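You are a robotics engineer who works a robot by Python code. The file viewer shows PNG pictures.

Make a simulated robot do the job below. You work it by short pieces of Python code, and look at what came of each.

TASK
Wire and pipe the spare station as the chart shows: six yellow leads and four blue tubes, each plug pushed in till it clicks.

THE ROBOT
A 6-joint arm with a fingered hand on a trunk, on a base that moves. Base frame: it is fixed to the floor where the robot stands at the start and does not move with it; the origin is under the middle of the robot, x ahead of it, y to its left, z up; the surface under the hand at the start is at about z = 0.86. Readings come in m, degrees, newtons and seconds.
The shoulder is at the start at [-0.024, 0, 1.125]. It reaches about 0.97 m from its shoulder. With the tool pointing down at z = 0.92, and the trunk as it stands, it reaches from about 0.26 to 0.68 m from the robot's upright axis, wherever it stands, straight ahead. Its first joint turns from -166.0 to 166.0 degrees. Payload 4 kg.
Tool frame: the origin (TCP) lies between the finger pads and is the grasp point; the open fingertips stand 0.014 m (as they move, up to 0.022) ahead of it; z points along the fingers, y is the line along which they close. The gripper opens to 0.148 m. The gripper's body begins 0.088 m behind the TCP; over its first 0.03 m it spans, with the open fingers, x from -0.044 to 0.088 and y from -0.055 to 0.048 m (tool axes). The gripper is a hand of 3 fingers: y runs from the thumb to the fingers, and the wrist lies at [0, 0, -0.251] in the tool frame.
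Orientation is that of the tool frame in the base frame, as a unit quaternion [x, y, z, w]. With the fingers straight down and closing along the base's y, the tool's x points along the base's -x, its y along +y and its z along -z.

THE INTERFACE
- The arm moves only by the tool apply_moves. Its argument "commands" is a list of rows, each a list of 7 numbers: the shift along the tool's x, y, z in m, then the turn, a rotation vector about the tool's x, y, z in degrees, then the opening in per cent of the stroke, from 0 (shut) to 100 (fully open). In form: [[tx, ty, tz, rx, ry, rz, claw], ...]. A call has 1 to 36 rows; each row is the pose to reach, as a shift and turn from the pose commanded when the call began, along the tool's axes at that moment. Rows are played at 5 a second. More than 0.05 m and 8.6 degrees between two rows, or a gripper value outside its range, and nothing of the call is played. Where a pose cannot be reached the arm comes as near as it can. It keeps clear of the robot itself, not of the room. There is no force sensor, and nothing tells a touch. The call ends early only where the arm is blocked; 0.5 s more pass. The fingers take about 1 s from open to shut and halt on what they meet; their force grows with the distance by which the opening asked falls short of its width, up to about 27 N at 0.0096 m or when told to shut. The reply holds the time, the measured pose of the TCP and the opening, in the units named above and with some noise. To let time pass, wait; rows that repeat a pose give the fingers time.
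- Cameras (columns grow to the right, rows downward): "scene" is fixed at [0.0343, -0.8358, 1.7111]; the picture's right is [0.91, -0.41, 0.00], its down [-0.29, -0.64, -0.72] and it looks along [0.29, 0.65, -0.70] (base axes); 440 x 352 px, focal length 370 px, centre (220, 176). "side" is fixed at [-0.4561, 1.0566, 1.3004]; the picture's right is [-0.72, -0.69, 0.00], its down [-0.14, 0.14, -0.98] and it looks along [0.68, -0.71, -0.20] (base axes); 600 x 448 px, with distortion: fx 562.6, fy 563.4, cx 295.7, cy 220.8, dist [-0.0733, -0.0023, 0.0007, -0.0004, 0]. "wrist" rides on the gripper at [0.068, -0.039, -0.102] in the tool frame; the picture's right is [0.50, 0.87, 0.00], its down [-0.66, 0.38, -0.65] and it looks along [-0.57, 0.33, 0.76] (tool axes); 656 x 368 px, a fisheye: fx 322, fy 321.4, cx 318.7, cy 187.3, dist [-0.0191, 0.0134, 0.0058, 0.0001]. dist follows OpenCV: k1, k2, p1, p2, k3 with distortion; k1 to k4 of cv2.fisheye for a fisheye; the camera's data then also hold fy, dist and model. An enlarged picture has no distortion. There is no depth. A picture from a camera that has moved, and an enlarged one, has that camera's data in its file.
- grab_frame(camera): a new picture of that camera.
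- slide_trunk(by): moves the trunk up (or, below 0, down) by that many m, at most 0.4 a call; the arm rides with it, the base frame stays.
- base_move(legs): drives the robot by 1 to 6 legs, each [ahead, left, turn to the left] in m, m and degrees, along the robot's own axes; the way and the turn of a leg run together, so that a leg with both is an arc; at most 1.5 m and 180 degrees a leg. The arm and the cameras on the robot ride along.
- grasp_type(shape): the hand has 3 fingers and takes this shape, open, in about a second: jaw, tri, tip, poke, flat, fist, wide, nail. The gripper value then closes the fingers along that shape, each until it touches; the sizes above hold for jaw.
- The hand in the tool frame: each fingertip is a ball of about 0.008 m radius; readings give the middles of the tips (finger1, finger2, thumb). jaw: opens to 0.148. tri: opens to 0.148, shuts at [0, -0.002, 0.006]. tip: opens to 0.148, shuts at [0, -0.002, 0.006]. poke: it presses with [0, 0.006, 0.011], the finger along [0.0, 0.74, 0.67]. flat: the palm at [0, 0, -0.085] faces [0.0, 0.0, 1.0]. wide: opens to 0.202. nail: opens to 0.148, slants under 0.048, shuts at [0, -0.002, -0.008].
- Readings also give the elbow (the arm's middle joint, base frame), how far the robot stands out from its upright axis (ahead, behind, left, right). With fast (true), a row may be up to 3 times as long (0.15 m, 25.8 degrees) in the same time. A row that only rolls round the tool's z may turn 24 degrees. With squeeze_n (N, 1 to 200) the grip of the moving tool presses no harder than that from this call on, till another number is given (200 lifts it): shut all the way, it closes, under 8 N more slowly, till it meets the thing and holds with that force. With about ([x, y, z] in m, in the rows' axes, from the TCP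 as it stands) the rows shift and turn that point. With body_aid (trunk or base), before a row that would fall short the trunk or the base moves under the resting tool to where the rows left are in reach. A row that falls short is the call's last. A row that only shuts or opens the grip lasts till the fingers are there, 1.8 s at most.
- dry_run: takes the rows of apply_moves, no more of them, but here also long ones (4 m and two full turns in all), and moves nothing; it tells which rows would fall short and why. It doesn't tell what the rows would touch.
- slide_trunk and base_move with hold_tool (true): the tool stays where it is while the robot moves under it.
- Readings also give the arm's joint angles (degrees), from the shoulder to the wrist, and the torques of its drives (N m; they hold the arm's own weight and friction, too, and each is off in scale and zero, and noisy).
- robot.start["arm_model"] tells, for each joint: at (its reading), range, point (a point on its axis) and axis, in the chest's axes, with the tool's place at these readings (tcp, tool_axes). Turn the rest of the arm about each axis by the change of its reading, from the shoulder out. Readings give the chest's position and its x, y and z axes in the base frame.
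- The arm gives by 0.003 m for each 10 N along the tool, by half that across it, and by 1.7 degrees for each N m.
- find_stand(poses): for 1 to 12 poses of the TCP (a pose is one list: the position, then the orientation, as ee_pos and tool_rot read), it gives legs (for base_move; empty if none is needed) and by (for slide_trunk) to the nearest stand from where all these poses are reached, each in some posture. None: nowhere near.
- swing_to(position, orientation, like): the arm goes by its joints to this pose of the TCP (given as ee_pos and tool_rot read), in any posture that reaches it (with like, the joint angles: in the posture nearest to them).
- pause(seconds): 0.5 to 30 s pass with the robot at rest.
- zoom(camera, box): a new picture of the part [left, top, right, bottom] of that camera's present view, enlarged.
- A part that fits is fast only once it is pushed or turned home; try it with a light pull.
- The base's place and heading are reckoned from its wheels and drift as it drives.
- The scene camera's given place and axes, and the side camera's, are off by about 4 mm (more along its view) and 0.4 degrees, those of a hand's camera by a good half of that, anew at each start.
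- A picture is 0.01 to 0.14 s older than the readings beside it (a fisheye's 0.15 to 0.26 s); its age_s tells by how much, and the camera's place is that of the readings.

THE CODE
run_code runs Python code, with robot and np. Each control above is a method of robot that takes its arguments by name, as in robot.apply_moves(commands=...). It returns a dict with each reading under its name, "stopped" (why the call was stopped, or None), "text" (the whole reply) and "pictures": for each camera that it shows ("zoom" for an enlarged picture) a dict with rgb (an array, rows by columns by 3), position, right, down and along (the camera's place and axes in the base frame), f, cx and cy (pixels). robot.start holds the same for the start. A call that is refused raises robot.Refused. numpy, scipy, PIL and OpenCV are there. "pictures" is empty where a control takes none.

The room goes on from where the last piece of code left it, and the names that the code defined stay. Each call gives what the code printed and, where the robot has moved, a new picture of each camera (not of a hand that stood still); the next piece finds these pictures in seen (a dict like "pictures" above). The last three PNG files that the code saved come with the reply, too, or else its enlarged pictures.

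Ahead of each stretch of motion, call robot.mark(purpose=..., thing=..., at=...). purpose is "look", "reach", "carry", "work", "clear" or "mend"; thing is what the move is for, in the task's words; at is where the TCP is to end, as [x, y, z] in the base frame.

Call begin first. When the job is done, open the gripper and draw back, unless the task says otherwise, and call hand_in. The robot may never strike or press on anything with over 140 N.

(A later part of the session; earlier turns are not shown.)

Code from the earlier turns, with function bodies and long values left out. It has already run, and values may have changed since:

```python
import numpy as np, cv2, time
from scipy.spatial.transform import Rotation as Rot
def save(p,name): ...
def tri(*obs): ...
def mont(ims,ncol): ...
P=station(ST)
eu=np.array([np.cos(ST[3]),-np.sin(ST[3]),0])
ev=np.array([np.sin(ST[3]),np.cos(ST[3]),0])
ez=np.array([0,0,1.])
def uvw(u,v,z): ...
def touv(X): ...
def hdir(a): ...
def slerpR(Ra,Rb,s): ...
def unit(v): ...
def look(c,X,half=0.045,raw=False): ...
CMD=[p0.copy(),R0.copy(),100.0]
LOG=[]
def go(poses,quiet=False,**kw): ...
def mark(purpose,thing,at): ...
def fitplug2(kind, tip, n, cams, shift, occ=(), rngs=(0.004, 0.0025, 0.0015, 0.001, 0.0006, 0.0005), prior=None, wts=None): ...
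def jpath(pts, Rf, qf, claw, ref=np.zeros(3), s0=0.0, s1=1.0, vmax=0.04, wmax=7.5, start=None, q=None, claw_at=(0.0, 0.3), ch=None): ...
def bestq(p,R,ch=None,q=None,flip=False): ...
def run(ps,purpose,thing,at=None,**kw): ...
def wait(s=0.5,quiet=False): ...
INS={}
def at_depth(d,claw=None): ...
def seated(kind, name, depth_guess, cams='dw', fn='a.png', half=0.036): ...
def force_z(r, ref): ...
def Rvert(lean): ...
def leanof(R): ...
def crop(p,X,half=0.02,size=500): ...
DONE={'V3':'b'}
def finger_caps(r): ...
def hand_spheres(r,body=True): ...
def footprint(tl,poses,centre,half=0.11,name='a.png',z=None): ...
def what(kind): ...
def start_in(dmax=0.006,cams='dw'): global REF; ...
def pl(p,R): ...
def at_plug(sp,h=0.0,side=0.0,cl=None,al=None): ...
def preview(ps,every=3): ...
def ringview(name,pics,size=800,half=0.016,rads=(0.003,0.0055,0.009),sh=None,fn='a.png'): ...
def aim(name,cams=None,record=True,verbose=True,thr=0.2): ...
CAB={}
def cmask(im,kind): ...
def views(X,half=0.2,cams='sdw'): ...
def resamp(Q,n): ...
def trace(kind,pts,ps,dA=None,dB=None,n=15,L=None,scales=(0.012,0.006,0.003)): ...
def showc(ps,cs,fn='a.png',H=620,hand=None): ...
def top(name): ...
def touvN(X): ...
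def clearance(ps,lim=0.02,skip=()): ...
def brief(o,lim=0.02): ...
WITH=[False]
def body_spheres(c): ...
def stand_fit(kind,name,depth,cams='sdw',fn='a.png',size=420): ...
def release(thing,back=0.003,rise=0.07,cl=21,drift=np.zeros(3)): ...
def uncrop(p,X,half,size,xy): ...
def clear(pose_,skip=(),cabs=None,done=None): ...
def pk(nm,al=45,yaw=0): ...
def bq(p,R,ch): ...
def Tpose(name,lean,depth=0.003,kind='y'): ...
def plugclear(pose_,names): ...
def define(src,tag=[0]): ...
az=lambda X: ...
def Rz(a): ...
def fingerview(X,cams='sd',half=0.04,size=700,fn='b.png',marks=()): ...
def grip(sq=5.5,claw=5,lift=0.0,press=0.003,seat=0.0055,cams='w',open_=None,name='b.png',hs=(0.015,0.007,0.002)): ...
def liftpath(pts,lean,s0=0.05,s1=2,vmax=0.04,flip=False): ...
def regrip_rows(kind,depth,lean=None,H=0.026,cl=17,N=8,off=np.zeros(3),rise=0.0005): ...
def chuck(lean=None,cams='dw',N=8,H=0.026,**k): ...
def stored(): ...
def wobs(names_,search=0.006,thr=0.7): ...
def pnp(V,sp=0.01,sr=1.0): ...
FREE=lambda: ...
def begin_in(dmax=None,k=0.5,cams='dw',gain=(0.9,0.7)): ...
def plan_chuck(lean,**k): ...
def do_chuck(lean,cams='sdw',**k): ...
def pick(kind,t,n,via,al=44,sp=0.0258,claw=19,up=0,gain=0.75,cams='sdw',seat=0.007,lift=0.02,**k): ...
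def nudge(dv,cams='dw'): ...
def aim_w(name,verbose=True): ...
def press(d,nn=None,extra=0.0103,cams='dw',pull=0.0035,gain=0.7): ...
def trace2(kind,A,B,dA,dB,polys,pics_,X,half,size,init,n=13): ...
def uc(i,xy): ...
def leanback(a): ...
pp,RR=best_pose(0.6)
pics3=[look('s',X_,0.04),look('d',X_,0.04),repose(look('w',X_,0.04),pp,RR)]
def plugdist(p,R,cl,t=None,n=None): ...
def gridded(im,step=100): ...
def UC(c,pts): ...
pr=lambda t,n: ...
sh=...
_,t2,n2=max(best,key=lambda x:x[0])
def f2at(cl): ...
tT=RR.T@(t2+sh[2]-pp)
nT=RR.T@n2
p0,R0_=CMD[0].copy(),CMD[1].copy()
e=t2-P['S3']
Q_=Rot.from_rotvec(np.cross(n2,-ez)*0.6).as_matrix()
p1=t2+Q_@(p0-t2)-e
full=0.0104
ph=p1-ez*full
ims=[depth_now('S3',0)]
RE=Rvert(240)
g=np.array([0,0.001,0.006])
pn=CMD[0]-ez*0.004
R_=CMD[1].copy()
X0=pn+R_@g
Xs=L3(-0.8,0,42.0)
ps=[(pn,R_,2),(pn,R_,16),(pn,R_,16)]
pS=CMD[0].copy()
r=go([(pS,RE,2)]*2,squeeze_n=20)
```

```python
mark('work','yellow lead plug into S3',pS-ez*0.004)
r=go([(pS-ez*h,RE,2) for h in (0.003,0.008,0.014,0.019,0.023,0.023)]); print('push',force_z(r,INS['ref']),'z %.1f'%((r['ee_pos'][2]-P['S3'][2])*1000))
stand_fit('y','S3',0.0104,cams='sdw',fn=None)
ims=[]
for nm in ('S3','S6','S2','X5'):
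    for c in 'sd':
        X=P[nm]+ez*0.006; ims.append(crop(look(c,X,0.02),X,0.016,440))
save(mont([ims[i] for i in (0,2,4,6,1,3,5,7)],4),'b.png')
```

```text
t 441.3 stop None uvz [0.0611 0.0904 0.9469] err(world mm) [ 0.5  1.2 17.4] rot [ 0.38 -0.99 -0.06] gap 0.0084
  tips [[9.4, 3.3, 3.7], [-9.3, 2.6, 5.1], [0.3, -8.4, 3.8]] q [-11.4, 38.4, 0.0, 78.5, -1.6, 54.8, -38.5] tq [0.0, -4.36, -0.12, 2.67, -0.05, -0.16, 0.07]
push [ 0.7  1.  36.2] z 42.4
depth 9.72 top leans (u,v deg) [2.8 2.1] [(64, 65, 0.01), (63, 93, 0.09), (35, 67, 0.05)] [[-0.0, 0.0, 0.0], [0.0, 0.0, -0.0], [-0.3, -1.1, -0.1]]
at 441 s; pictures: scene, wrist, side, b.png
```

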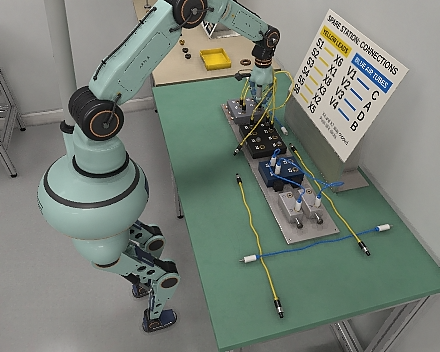

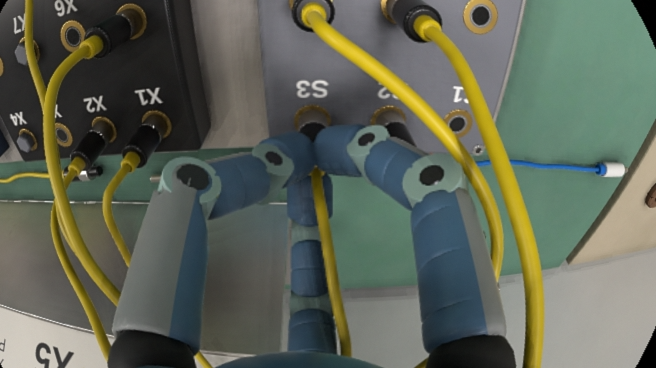

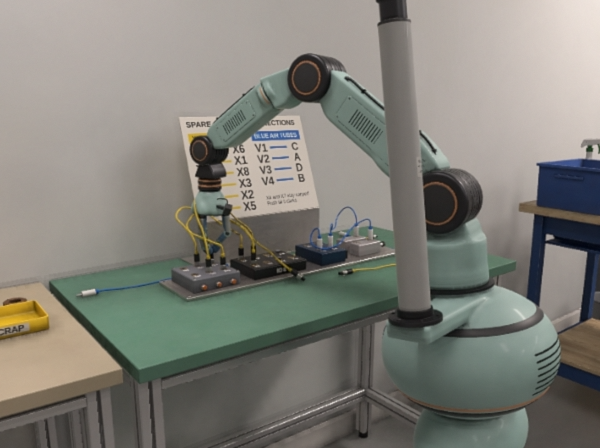

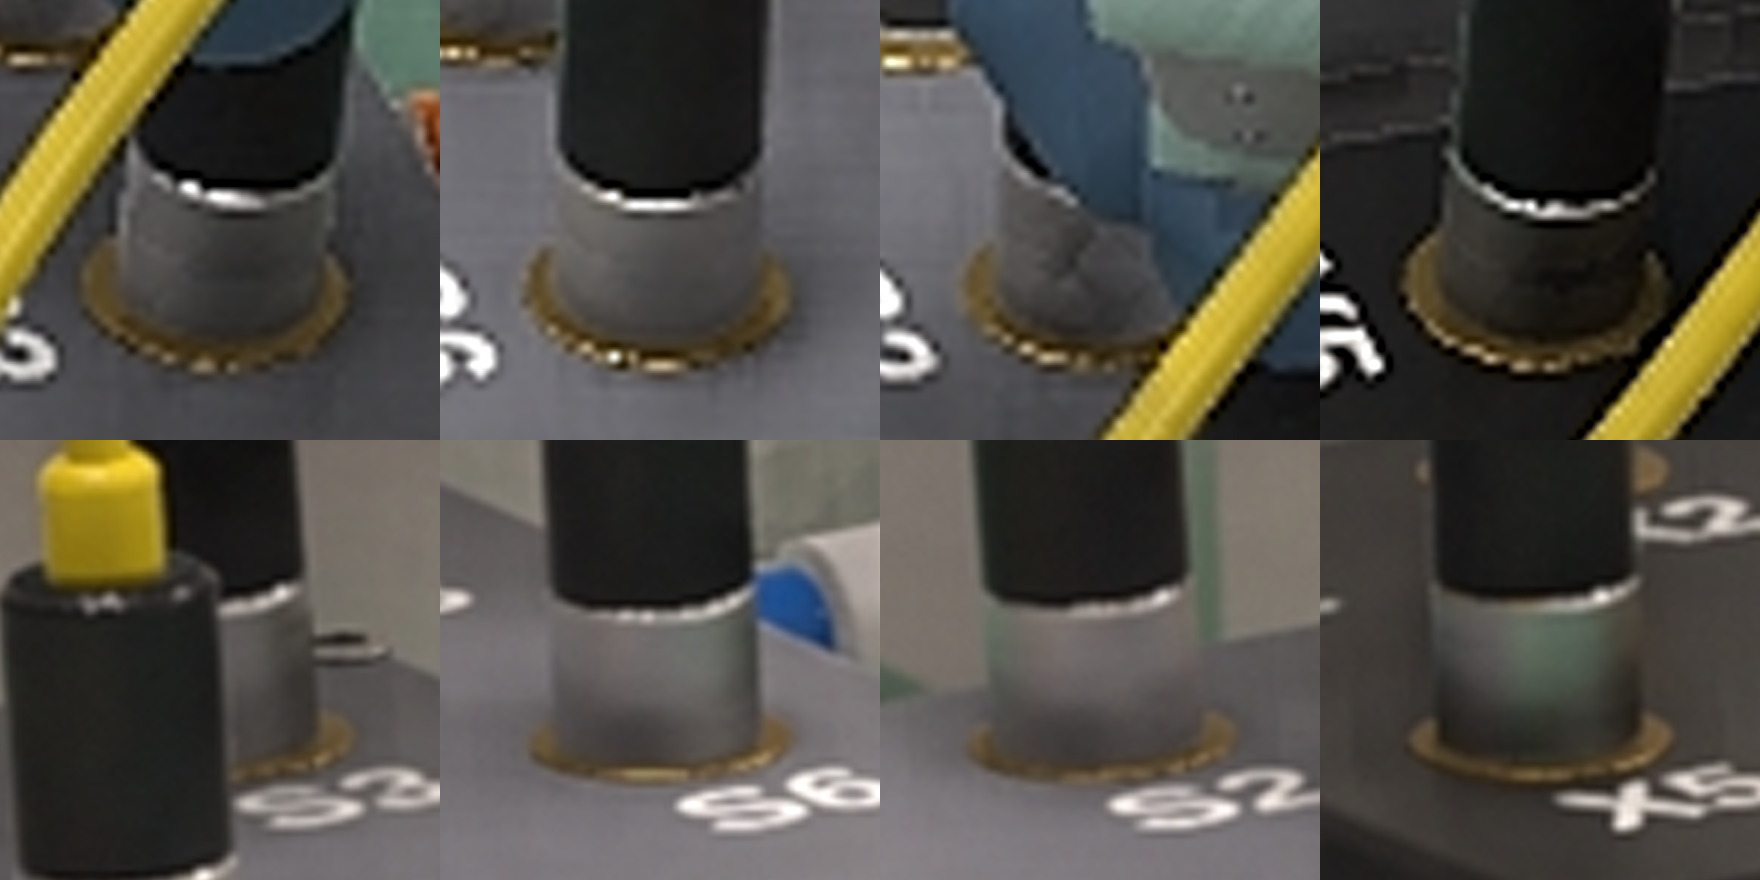

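```python
lat=-(eu*0.0018+ev*0.0013)
r=go([(pS+lat-ez*0.023,RE,2)]*2); print('push',force_z(r,INS['ref'])); stand_fit('y','S3',0.0104,cams='sdw',fn=None)
pB=pS+lat*0.3-ez*0.017
r=go([(pS+lat-ez*0.014,RE,2),(pS+lat-ez*0.005,RE,2),(pS+lat*0.6-ez*0.005,RE,16),(pS+lat*0.3-ez*0.005,RE,16),(pS+lat*0.3-ez*0.012,RE,16),(pB,RE,16)],quiet=True); INS['ref']=LOG[-1]
r=go([(pB,RE,2)]*2,squeeze_n=20); stand_fit('y','S3',0.0104,cams='sdw',fn=None); ims=[depth_now('S3',0)]
for h in (0.003,0.0045,0.0055,0.0065,0.0075):
    r=go([(pB+ez*h,RE,2)],quiet=True); d_,_=stand_fit('y','S3',0.0102,cams='sdw',fn=None); ims.append(depth_now('S3',0))
    print('pull cmd %.1f'%(h*1000),'z %.1f'%((r['ee_pos'][2]-P['S3'][2])*1000),force_z(r,INS['ref']),np.round(r['joint torques'],1)[[1,3]])
    if d_<0.0096: break
save(mont(ims,min(4,len(ims))) if len(ims)%4==0 or len(ims)<4 else np.concatenate([cv2.resize(i_,(320,320)) for i_ in ims],1),'a.png')
```

```text
t 441.8 stop None uvz [0.0611 0.0906 0.9464] err(world mm) [ 2.6  2.4 16.9] rot [ 0.34 -1.09 -0.06] gap 0.0083
  tips [[9.4, 3.3, 3.7], [-9.7, 3.9, 5.4], [-0.1, -7.3, 3.1]] q [-11.3, 38.1, 0.0, 79.1, -1.6, 54.3, -38.6] tq [-0.43, -3.2, -0.35, 4.68, -0.24, 0.69, 0.09]
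push [ 4.   1.9 37.6]
depth 9.80 top leans (u,v deg) [2.9 1.7] [(70, 71, 0.03), (63, 91, 0.09), (32, 66, 0.05)] [[-0.0, 0.0, 0.0], [0.0, 0.0, -0.0], [-1.1, -1.6, -0.5]]
t 446.1 stop None uvz [0.0602 0.0899 0.9352] err(world mm) [ 0.2  1.2 -0.3] rot [-0.08 -0.22 -0.06] gap 0.0087
  tips [[10.5, 6.5, 6.3], [-12.4, 6.1, 5.5], [0.1, -11.3, 5.1]] q [-11.4, 39.2, 0.0, 78.8, -1.9, 54.5, -38.4] tq [-0.89, -22.13, -0.38, -5.76, 0.04, 0.41, 0.0]
depth 10.47 top leans (u,v deg) [2.8 0.9] [(59, 62, 0.04), (86, 113, 0.1), (94, 101, 0.13)] [[0.0, -0.0, -0.0], [0.0, 0.0, 0.0], [-0.1, -1.0, -1.7]]
depth 10.40 top leans (u,v deg) [2.6 0.6] [(65, 71, 0.14), (81, 110, 0.01), (80, 86, 0.15)] [[-0.0, -0.0, -0.0], [0.0, 0.0, 0.0], [0.5, -1.0, -1.0]]
pull cmd 3.0 z 31.3 [ 1.2  0.1 -5.6] [-24.2  -8.2]
depth 10.43 top leans (u,v deg) [3.4 0.2] [(62, 70, 0.08), (86, 112, 0.1), (79, 92, 0.09)] [[-0.0, -0.0, -0.0], [0.0, 0.0, 0.0], [0.1, -1.2, -0.3]]
pull cmd 4.5 z 31.8 [ 0.6  1.1 -7.5] [-26.2  -8.4]
depth 10.28 top leans (u,v deg) [ 2.7 -0. ] [(59, 71, 0.11), (85, 112, 0.09), (82, 95, 0.11)] [[-0.0, 0.0, -0.0], [0.0, 0.0, 0.0], [0.6, -1.3, -0.3]]
pull cmd 5.5 z 32.2 [  0.3   1.5 -10.6] [-27.8  -9.6]
depth 9.08 top leans (u,v deg) [2.6 0.4] [(62, 72, 0.08), (86, 113, 0.1), (81, 95, 0.11)] [[-0.0, -0.0, -0.0], [0.0, 0.0, 0.0], [0.7, -1.4, -0.0]]
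pull cmd 6.5 z 34.6 [  1.2   0.4 -10.9] [-28.3  -9.1]
at 448 s; pictures: scene, wrist, side, a.png
```

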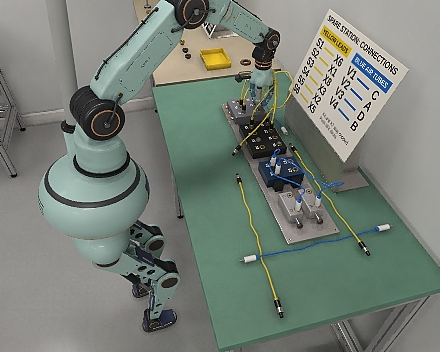

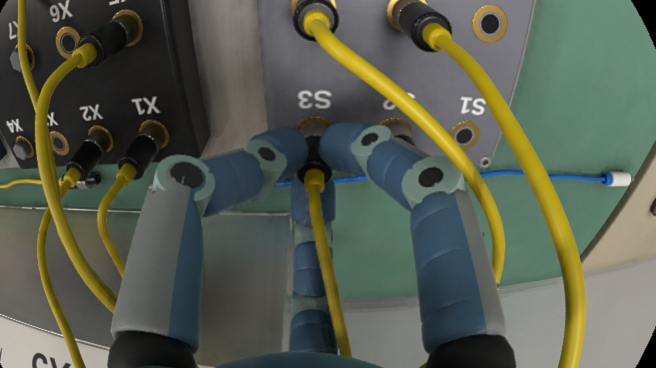

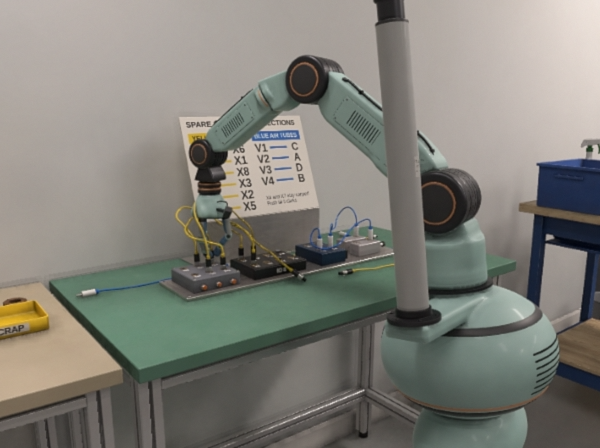

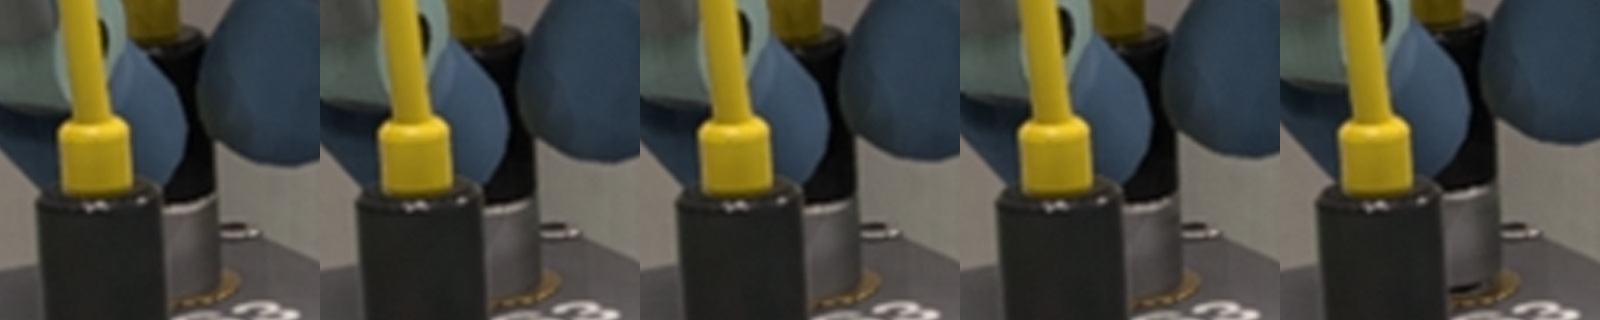

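```python
p0=CMD[0].copy(); mark('mend','yellow lead plug in S3',p0+ez*0.008)
r=go([(p0+ez*h,RE,2) for h in (0.003,0.006,0.008)]); wait(0.5,True)
three(L3(0,0,22),0.036,'b.png'); refit3(P['S3']+ez*0.004,-ez,rngs=(0.002,0.0012,0.0008,0.0005,0.0004),plugs=('S5',))
tT=RR.T@(t2+sh[2]-pp); nT=RR.T@n2; print('axis at tips plane',((tT-nT*(tT[2]-0.006)/nT[2])*1000).round(1),'s',((tT[2]-0.006)/nT[2]*1000).round(1),nT.round(2))
```

```text
t 449.4 stop None uvz [0.0589 0.0882 0.9486] err(world mm) [-1.4 -0.3 -1.4] rot [-0.26 -0.39  0.04] gap 0.0076
  tips [[11.2, 4.6, 6.7], [-11.6, 5.8, 6.2], [0.5, -12.2, 5.3]] q [-11.4, 37.8, 0.0, 79.0, -2.1, 55.6, -38.3] tq [-0.81, -23.39, -0.21, -8.36, 0.03, -0.2, 0.13]
tip-socket [-1.3 -2.   2.5] tilt 3.1 top az 41.6 [(78, 82, 0.01), (106, 108, 0.02), (102, 107, 0.1)] [[-0.0, -0.0, -0.0], [0.0, 0.0, 0.0], [-0.3, -0.5, -0.4]]
axis at tips plane [-1.9  1.3  6. ] s 36.8 [ 0.02 -0.05  1.  ]
at 450 s; pictures: scene, wrist, side, b.png, a.png
```

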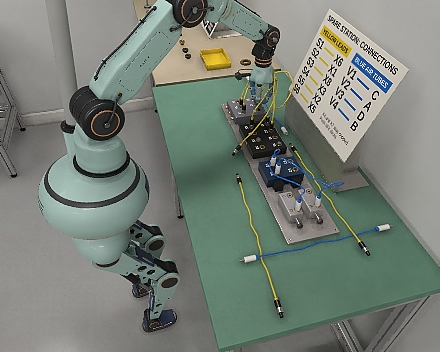

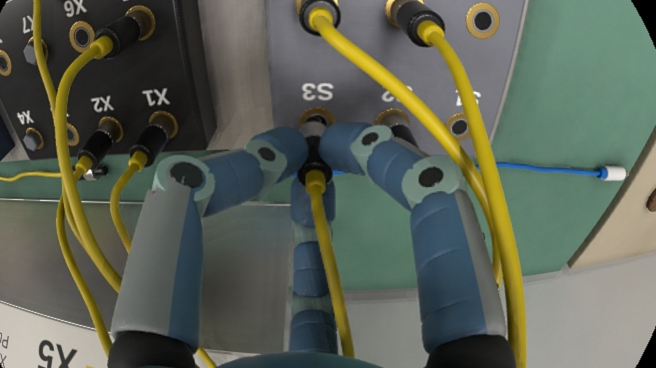

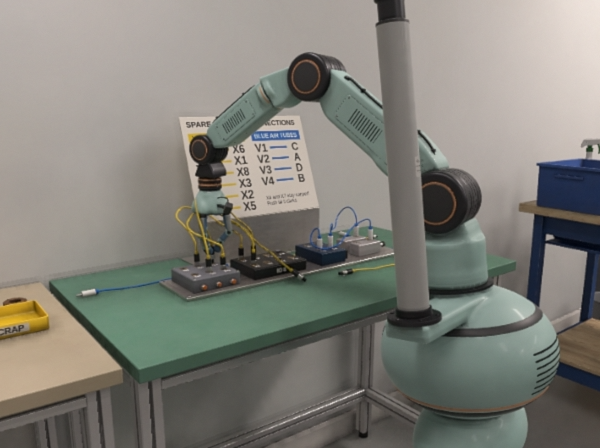

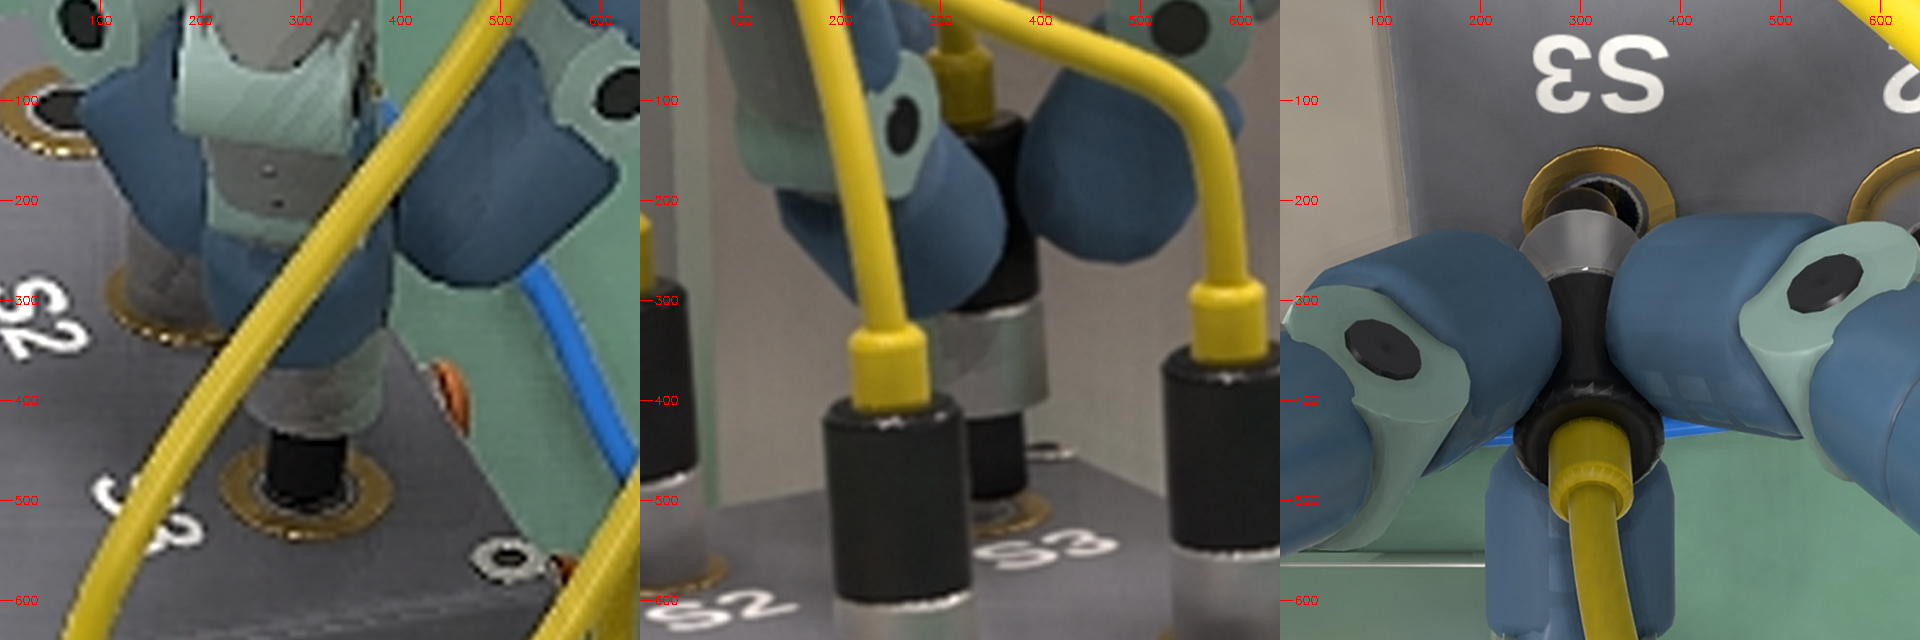

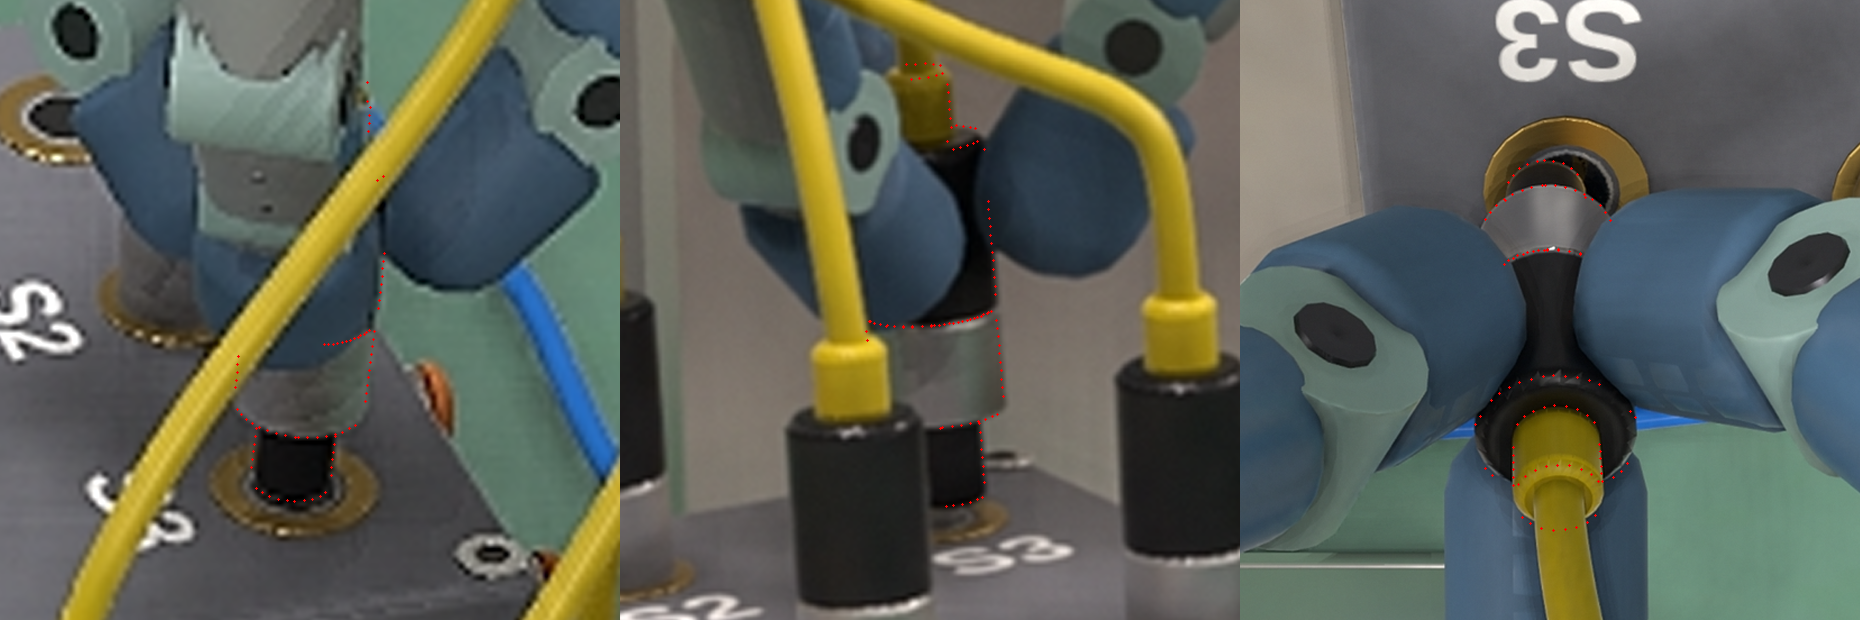

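```python
define('''
def light_pull(name,cams='sdw',pull=0.0022):
    kind=HELD['kind']; r=LAST[0]; F=force_z(r,INS['ref'])[2]; pc,R=CMD[0].copy(),CMD[1].copy()
    X=P[name]+ez*0.012; a={c:look(c,X,0.036) for c in cams if c!='w'}; d1,_=stand_fit(kind,name,NOSE[kind],cams=cams,fn=None)
    up=0.5*((r['ee_pos'][2]-pc[2])*1.2+F/2150)
    if d1<NOSE[kind]-0.0012 or abs(r['fingertips'][0][0]-r['fingertips'][1][0])<0.0195:
        print('NOT HOME?'); save(mont([crop(a[c],X,0.024,480) for c in a],len(a)),'a.png'); return d1,None
    r=go([(pc+ez*x,R,2) for x in (up*0.55,up,up+pull,up+pull)]); print('pull force',force_z(r,INS['ref']))
    b={c:look(c,X,0.036) for c in a}; d2,_=stand_fit(kind,name,NOSE[kind],cams=cams,fn=None)
    save(mont([crop(x[c],X,0.024,480) for c in a for x in (a,b)],2*len(a)),'a.png'); return d1,d2
def repress(name,t_,n_,extra=0.011,cams='sdw'):
    kind=HELD['kind']; p0,R0_=CMD[0].copy(),CMD[1].copy(); e=t_-P[name]; Q_=Rot.from_rotvec(np.cross(n_,-ez)*0.9).as_matrix()
    R=Q_@R0_; p1=t_+Q_@(p0-t_)-e; INS['ref']=LOG[-1]; full=NOSE[kind]+0.0004; mark('work',what(kind)+' into '+name,p1-ez*full)
    r=go([(p1+ez*h,R,2) for h in (max(e[2]*0.7,0.002),0.001,-0.002,-0.006,-0.011,-full-extra*0.5,-full-extra*0.85,-full-extra)]); print('push force',force_z(r,INS['ref']))
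    return light_pull(name,cams)
def press(d,nn=None,extra=0.0103,cams='sdw',gain=0.8):
    kind=HELD['kind']; name=HELD['name']; p0=CMD[0].copy(); Rv=CMD[1].copy(); travel=NOSE[kind]-d
    lat=np.zeros(3) if nn is None else np.clip(nn*[1,1,0]*0.03*gain,-0.003,0.003); pv=p0+lat
    D_=travel+extra; mark('work',what(kind)+' into '+name,pv-ez*travel); z0=pose(LAST[0])[0][2]
    r=go([(p0+lat*f_-ez*D_*k,Rv,2) for k,f_ in ((0.08,0.5),(0.22,0.9),(0.42,1),(0.65,1),(0.83,1),(0.95,1),(1.0,1))]); print('push force',force_z(r,INS['ref']),'hand moved %.1f'%((z0-r['ee_pos'][2])*1000))
    return light_pull(name,cams)
''')
print(repress('S3',t2,n2))
```

```text
t 452.4 stop None uvz [0.0599 0.0896 0.9333] err(world mm) [0.  0.2 7.2] rot [-0.03 -0.35 -0.07] gap 0.0084
  tips [[10.7, 5.3, 5.7], [-11.6, 5.8, 6.2], [0.0, -11.7, 4.8]] q [-11.0, 37.6, 0.0, 82.3, -0.6, 49.7, -39.6] tq [-1.85, -11.78, -0.03, -0.89, 0.15, 0.21, 0.07]
push force [ 0.8 -1.3 20. ]
depth 10.25 top leans (u,v deg) [0.6 0.8] [(50, 51, 0.05), (74, 93, 0.01), (89, 104, 0.15)] [[-0.0, 0.0, -0.0], [0.0, 0.0, 0.0], [-2.5, -0.2, -3.3]]
t 453.6 stop None uvz [0.0601 0.0901 0.9351] err(world mm) [ 0.3  0.7 -2.2] rot [ 0.12  0.08 -0.06] gap 0.0077
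  tips [[10.7, 5.3, 5.7], [-11.6, 5.8, 6.2], [0.2, -12.0, 5.5]] q [-11.0, 37.5, 0.0, 82.1, -0.6, 50.4, -39.6] tq [-2.12, -24.1, -0.11, -8.37, 0.42, -0.29, 0.02]
pull force [-0.3 -2.  -1. ]
depth 10.40 top leans (u,v deg) [1.3 1. ] [(61, 63, 0.03), (82, 110, 0.1), (87, 95, 0.15)] [[-0.0, 0.0, -0.0], [0.0, 0.0, 0.0], [0.4, -0.9, -1.2]]
(np.float64(0.010253809572658867), np.float64(0.010397831116106482))
at 454 s; pictures: scene, wrist, side, a.png
```

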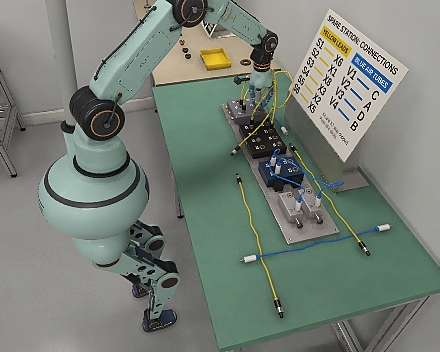

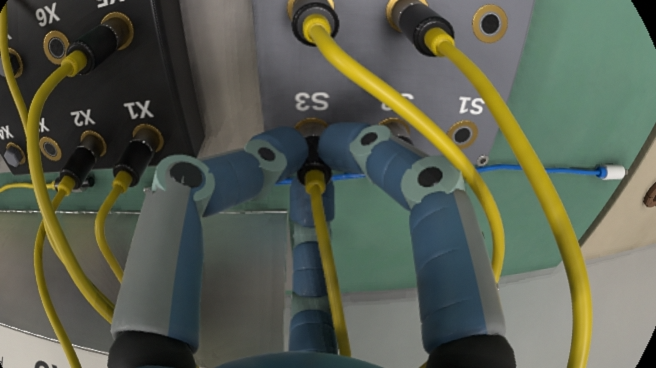

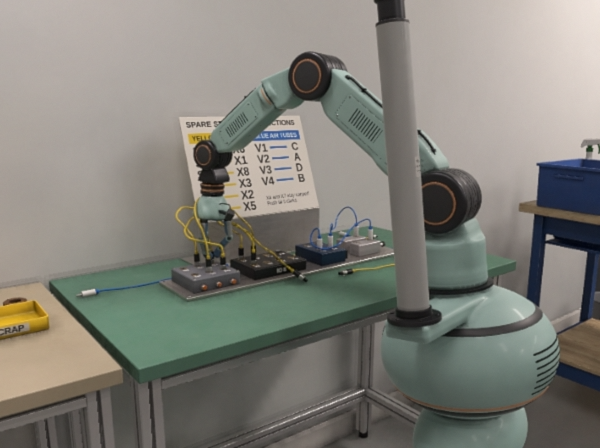

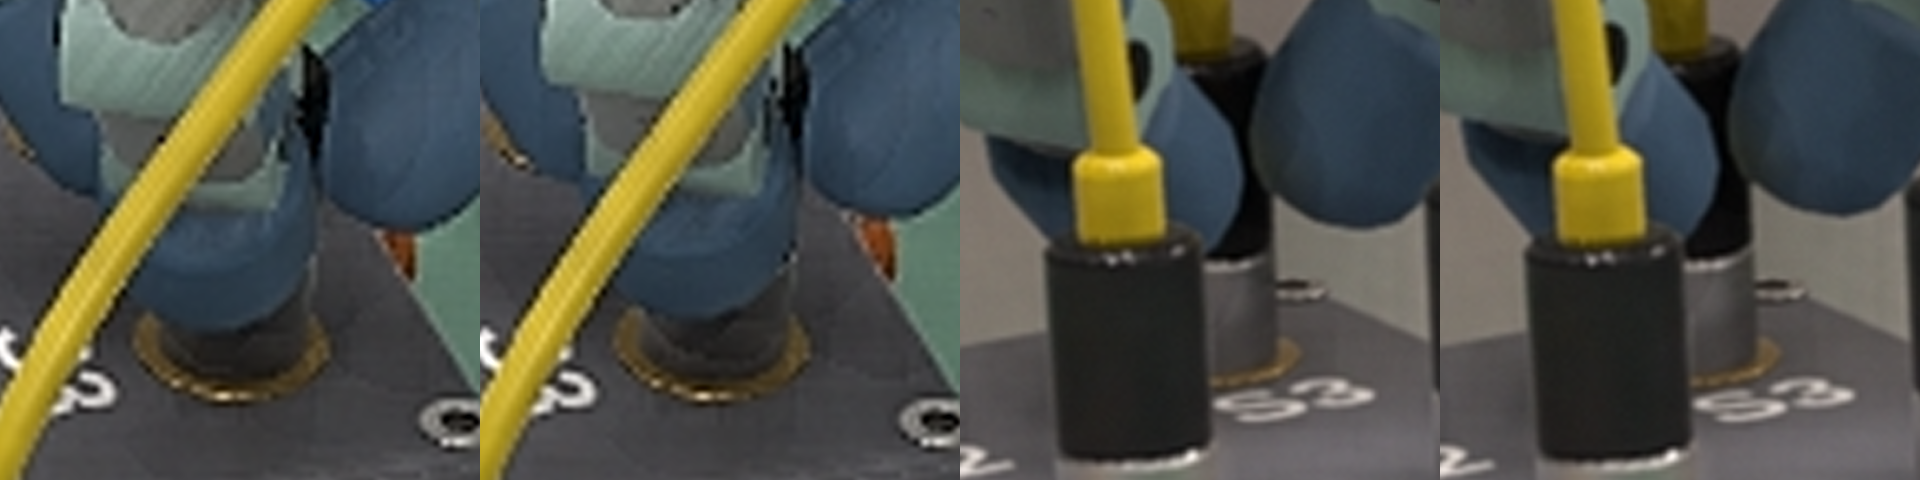

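```python
DONE['S3']='y'; WITH[0]=False
p,R=CMD[0].copy(),CMD[1].copy()
st=[(p-ez*0.002,R,19),(p-ez*0.001,R,19),(p+ez*0.013,R,19)]
RE=Rot.from_rotvec(np.cross(ez,hdir(240))*np.radians(8)).as_matrix()@Rvert(240); pe=uvw(-0.085,0.0,1.035); qf=bestq(pe,RE); print(qf.round(0))
ps=st+jpath([uvw(0.05,0.082,0.975),uvw(0.0,0.047,0.995),uvw(-0.05,0.02,1.015),pe],RE,qf,19,start=st[-1],vmax=0.032)
CAB.pop('X5',None); clearance(ps)
r=run(ps,'clear','yellow lead plug in S3'); wait(0.5,True)
showc(views(uvw(0.0,0.0,0.97),0.26,'sd'),[],'b.png',H=800)
```

```text
[ -4.   6. 117.   8.  44. -53.]
clear mm(row): cS5 -23(4) pS2 5(0) pS3 6(0) cX1 11(2) S 15(0)
rows 11 margin 30 maxstep 7 err 0.0000 q end [ -4.   6. 117.   8.  44. -53.] min|q6| 44
t 456.3 stop None uvz [-8.5300e-02 -9.0000e-04  1.0334e+00] err(world mm) [-0.5 -0.8 -1.6] rot [-0.13 -0.14 -0.19] gap 0.029
  tips [[19.1, 11.5, 5.8], [-19.2, 11.0, 6.5], [-0.4, -22.0, 5.5]] q [-3.5, 6.1, 0.0, 117.5, 7.8, 43.5, -52.8] tq [-1.14, -12.99, -0.09, -6.26, 0.08, 0.02, 0.19]
at 457 s; pictures: scene, wrist, side, b.png
```

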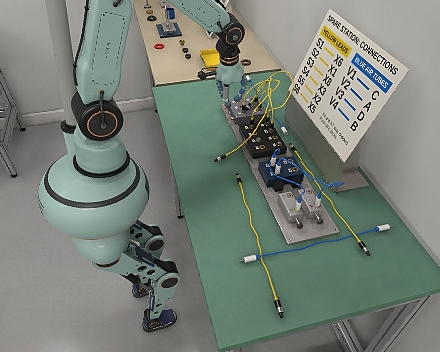

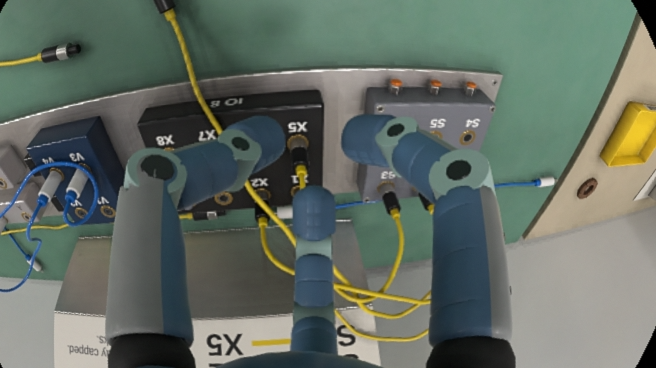

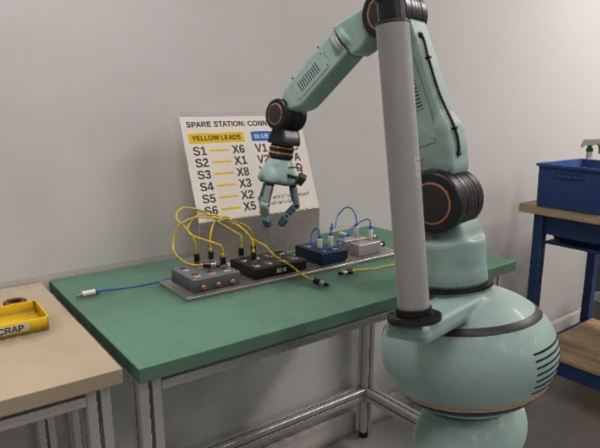

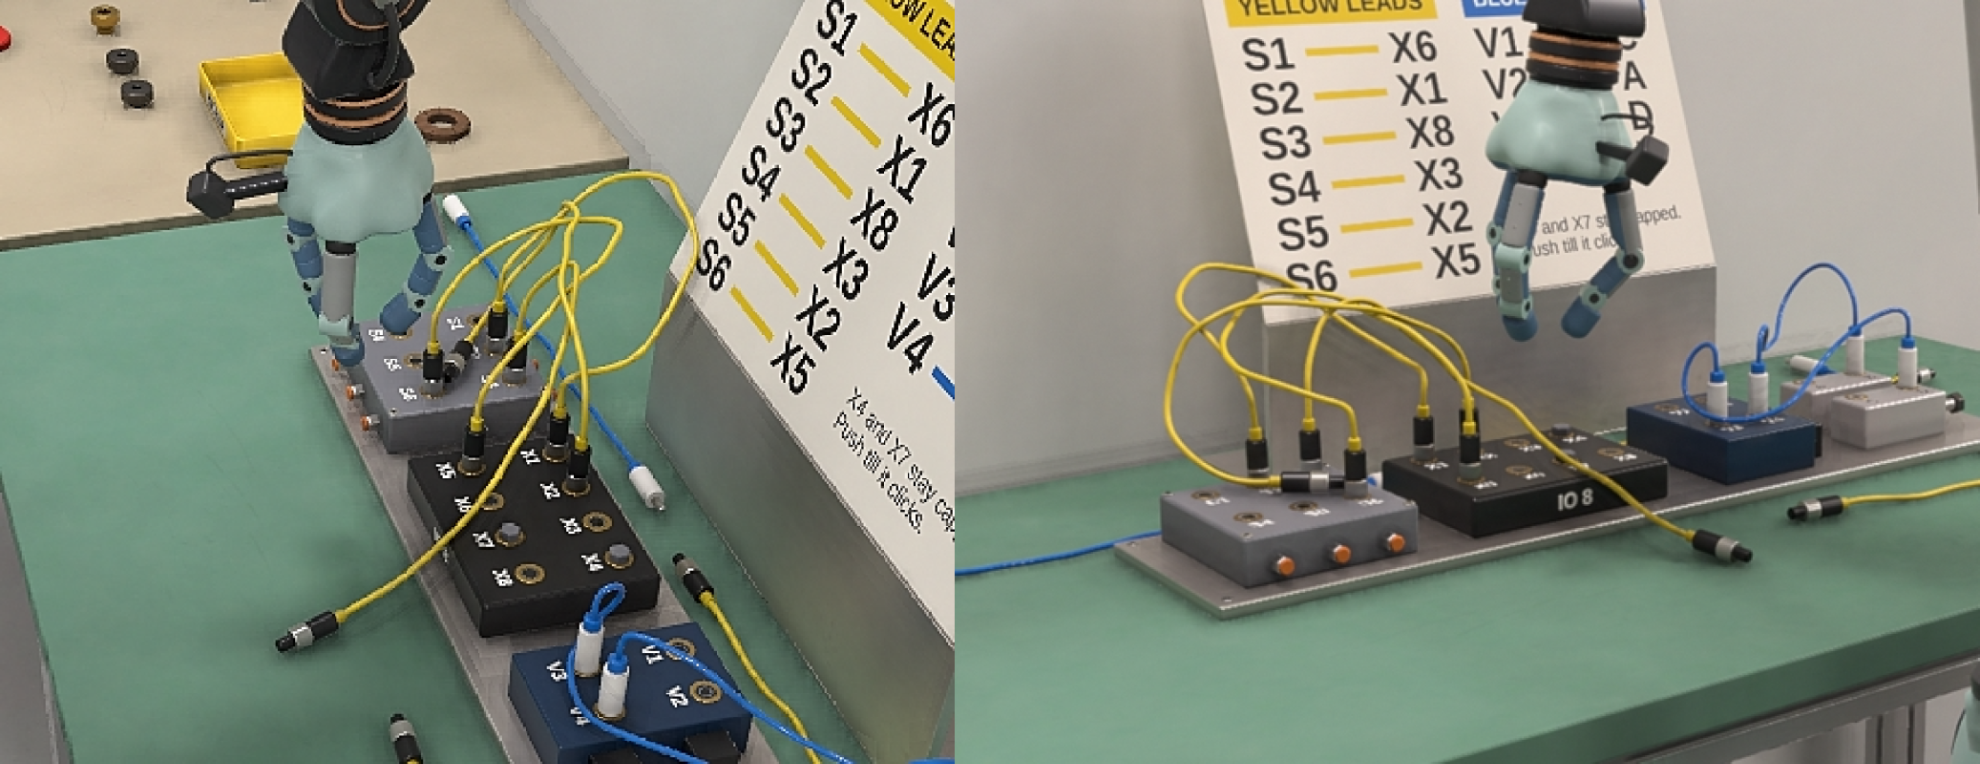

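```python
DONE.pop('S5')
define('''
def flush(names,fn='b.png',cams='sd',size=320):
    ims=[]
    for c in cams:
        for nm in names:
            X=P[nm]+ez*0.007; im=crop(look(c,X,0.02),X,0.016,size).copy(); cv2.putText(im,nm,(5,22),0,0.7,(255,0,0),2); ims.append(im)
    save(mont(ims,len(names)),fn)
''')
flush(['S2','S3','S6','X1','X2','X5'])
three(P['S5']+uvw(0.025,0,0)-uvw(0,0,0)+ez*0.015,0.075,'a.png')
```

```text
at 457 s; pictures: b.png, a.png
```

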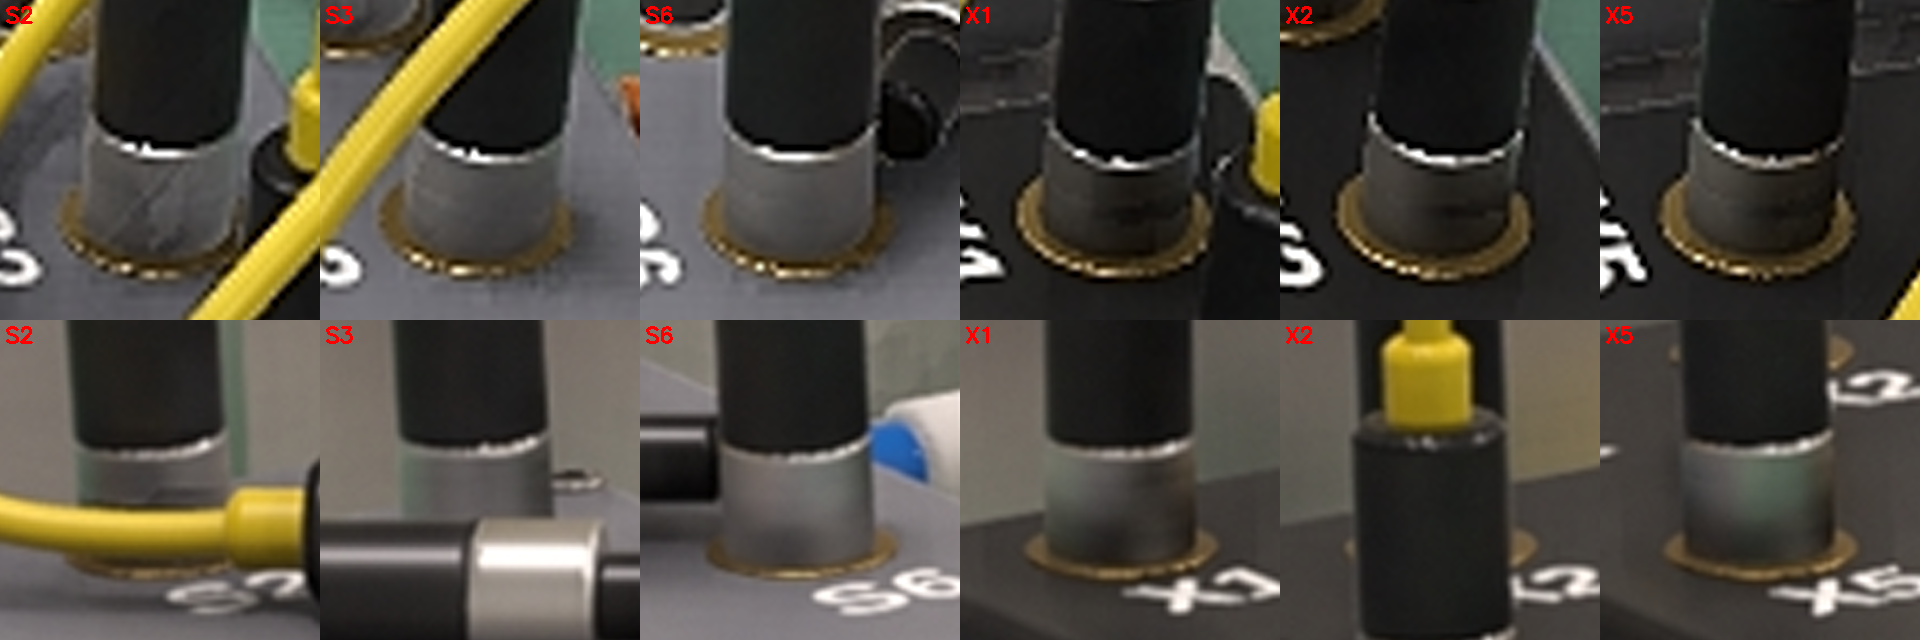

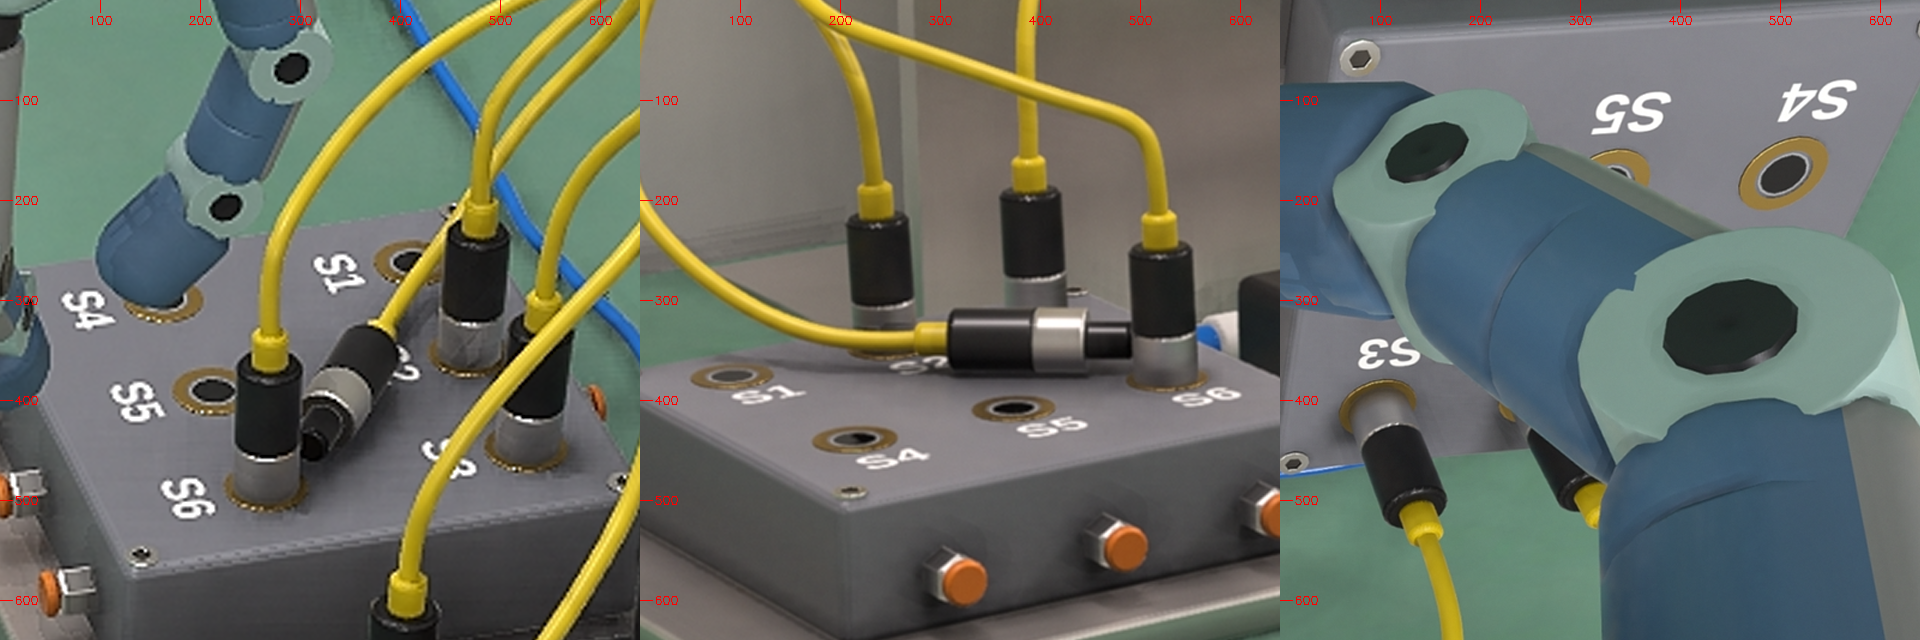

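```python
tip=tri((pics3[0],uc(0,(312,445))),(pics3[1],uc(1,(492,340))))[0]; rear=tri((pics3[0],uc(0,(378,335))),(pics3[1],uc(1,(308,340))))[0]
occ2=[(P[k],P[k]+ez*0.032,0.0078) for k in ('S6',)]
t5,n5,sh,q=fitplug2('y',tip,unit(tip-rear),pics3[:2],[0.0003,0.0003],occ=occ2,rngs=(0.0015,0.001,0.0007,0.0005))
print('tip',touv(t5).round(4),'az %.1f pitch %.1f'%(np.degrees(np.arctan2(n5@ev,n5@eu))%360,np.degrees(np.arcsin(n5[2]))),q,'s36',touv(t5-n5*0.036).round(4),'rear',touv(t5-n5*0.05).round(4),P['S5'][2])
XB=uvw(0.05,0.06,0.97); HB=0.17
pb={'s':look('s',XB,HB),'d':look('d',XB,HB)}
save(mont([gridded(crop(pb[c],XB,HB,990)) for c in 'sd'],2),'a.png')
w_=seen['wrist']['rgb']; save(cv2.resize(w_,None,fx=2.6,fy=2.6,interpolation=cv2.INTER_CUBIC),'b.png')
```

```text
tip [0.0108 0.0931 0.9116] az 232.5 pitch 0.1 [(161, 161, 0.12), (185, 190, 0.1)] s36 [0.0327 0.1217 0.9116] rear [0.0412 0.1328 0.9115] 0.9045216626382199
at 457 s; pictures: a.png, b.png
```

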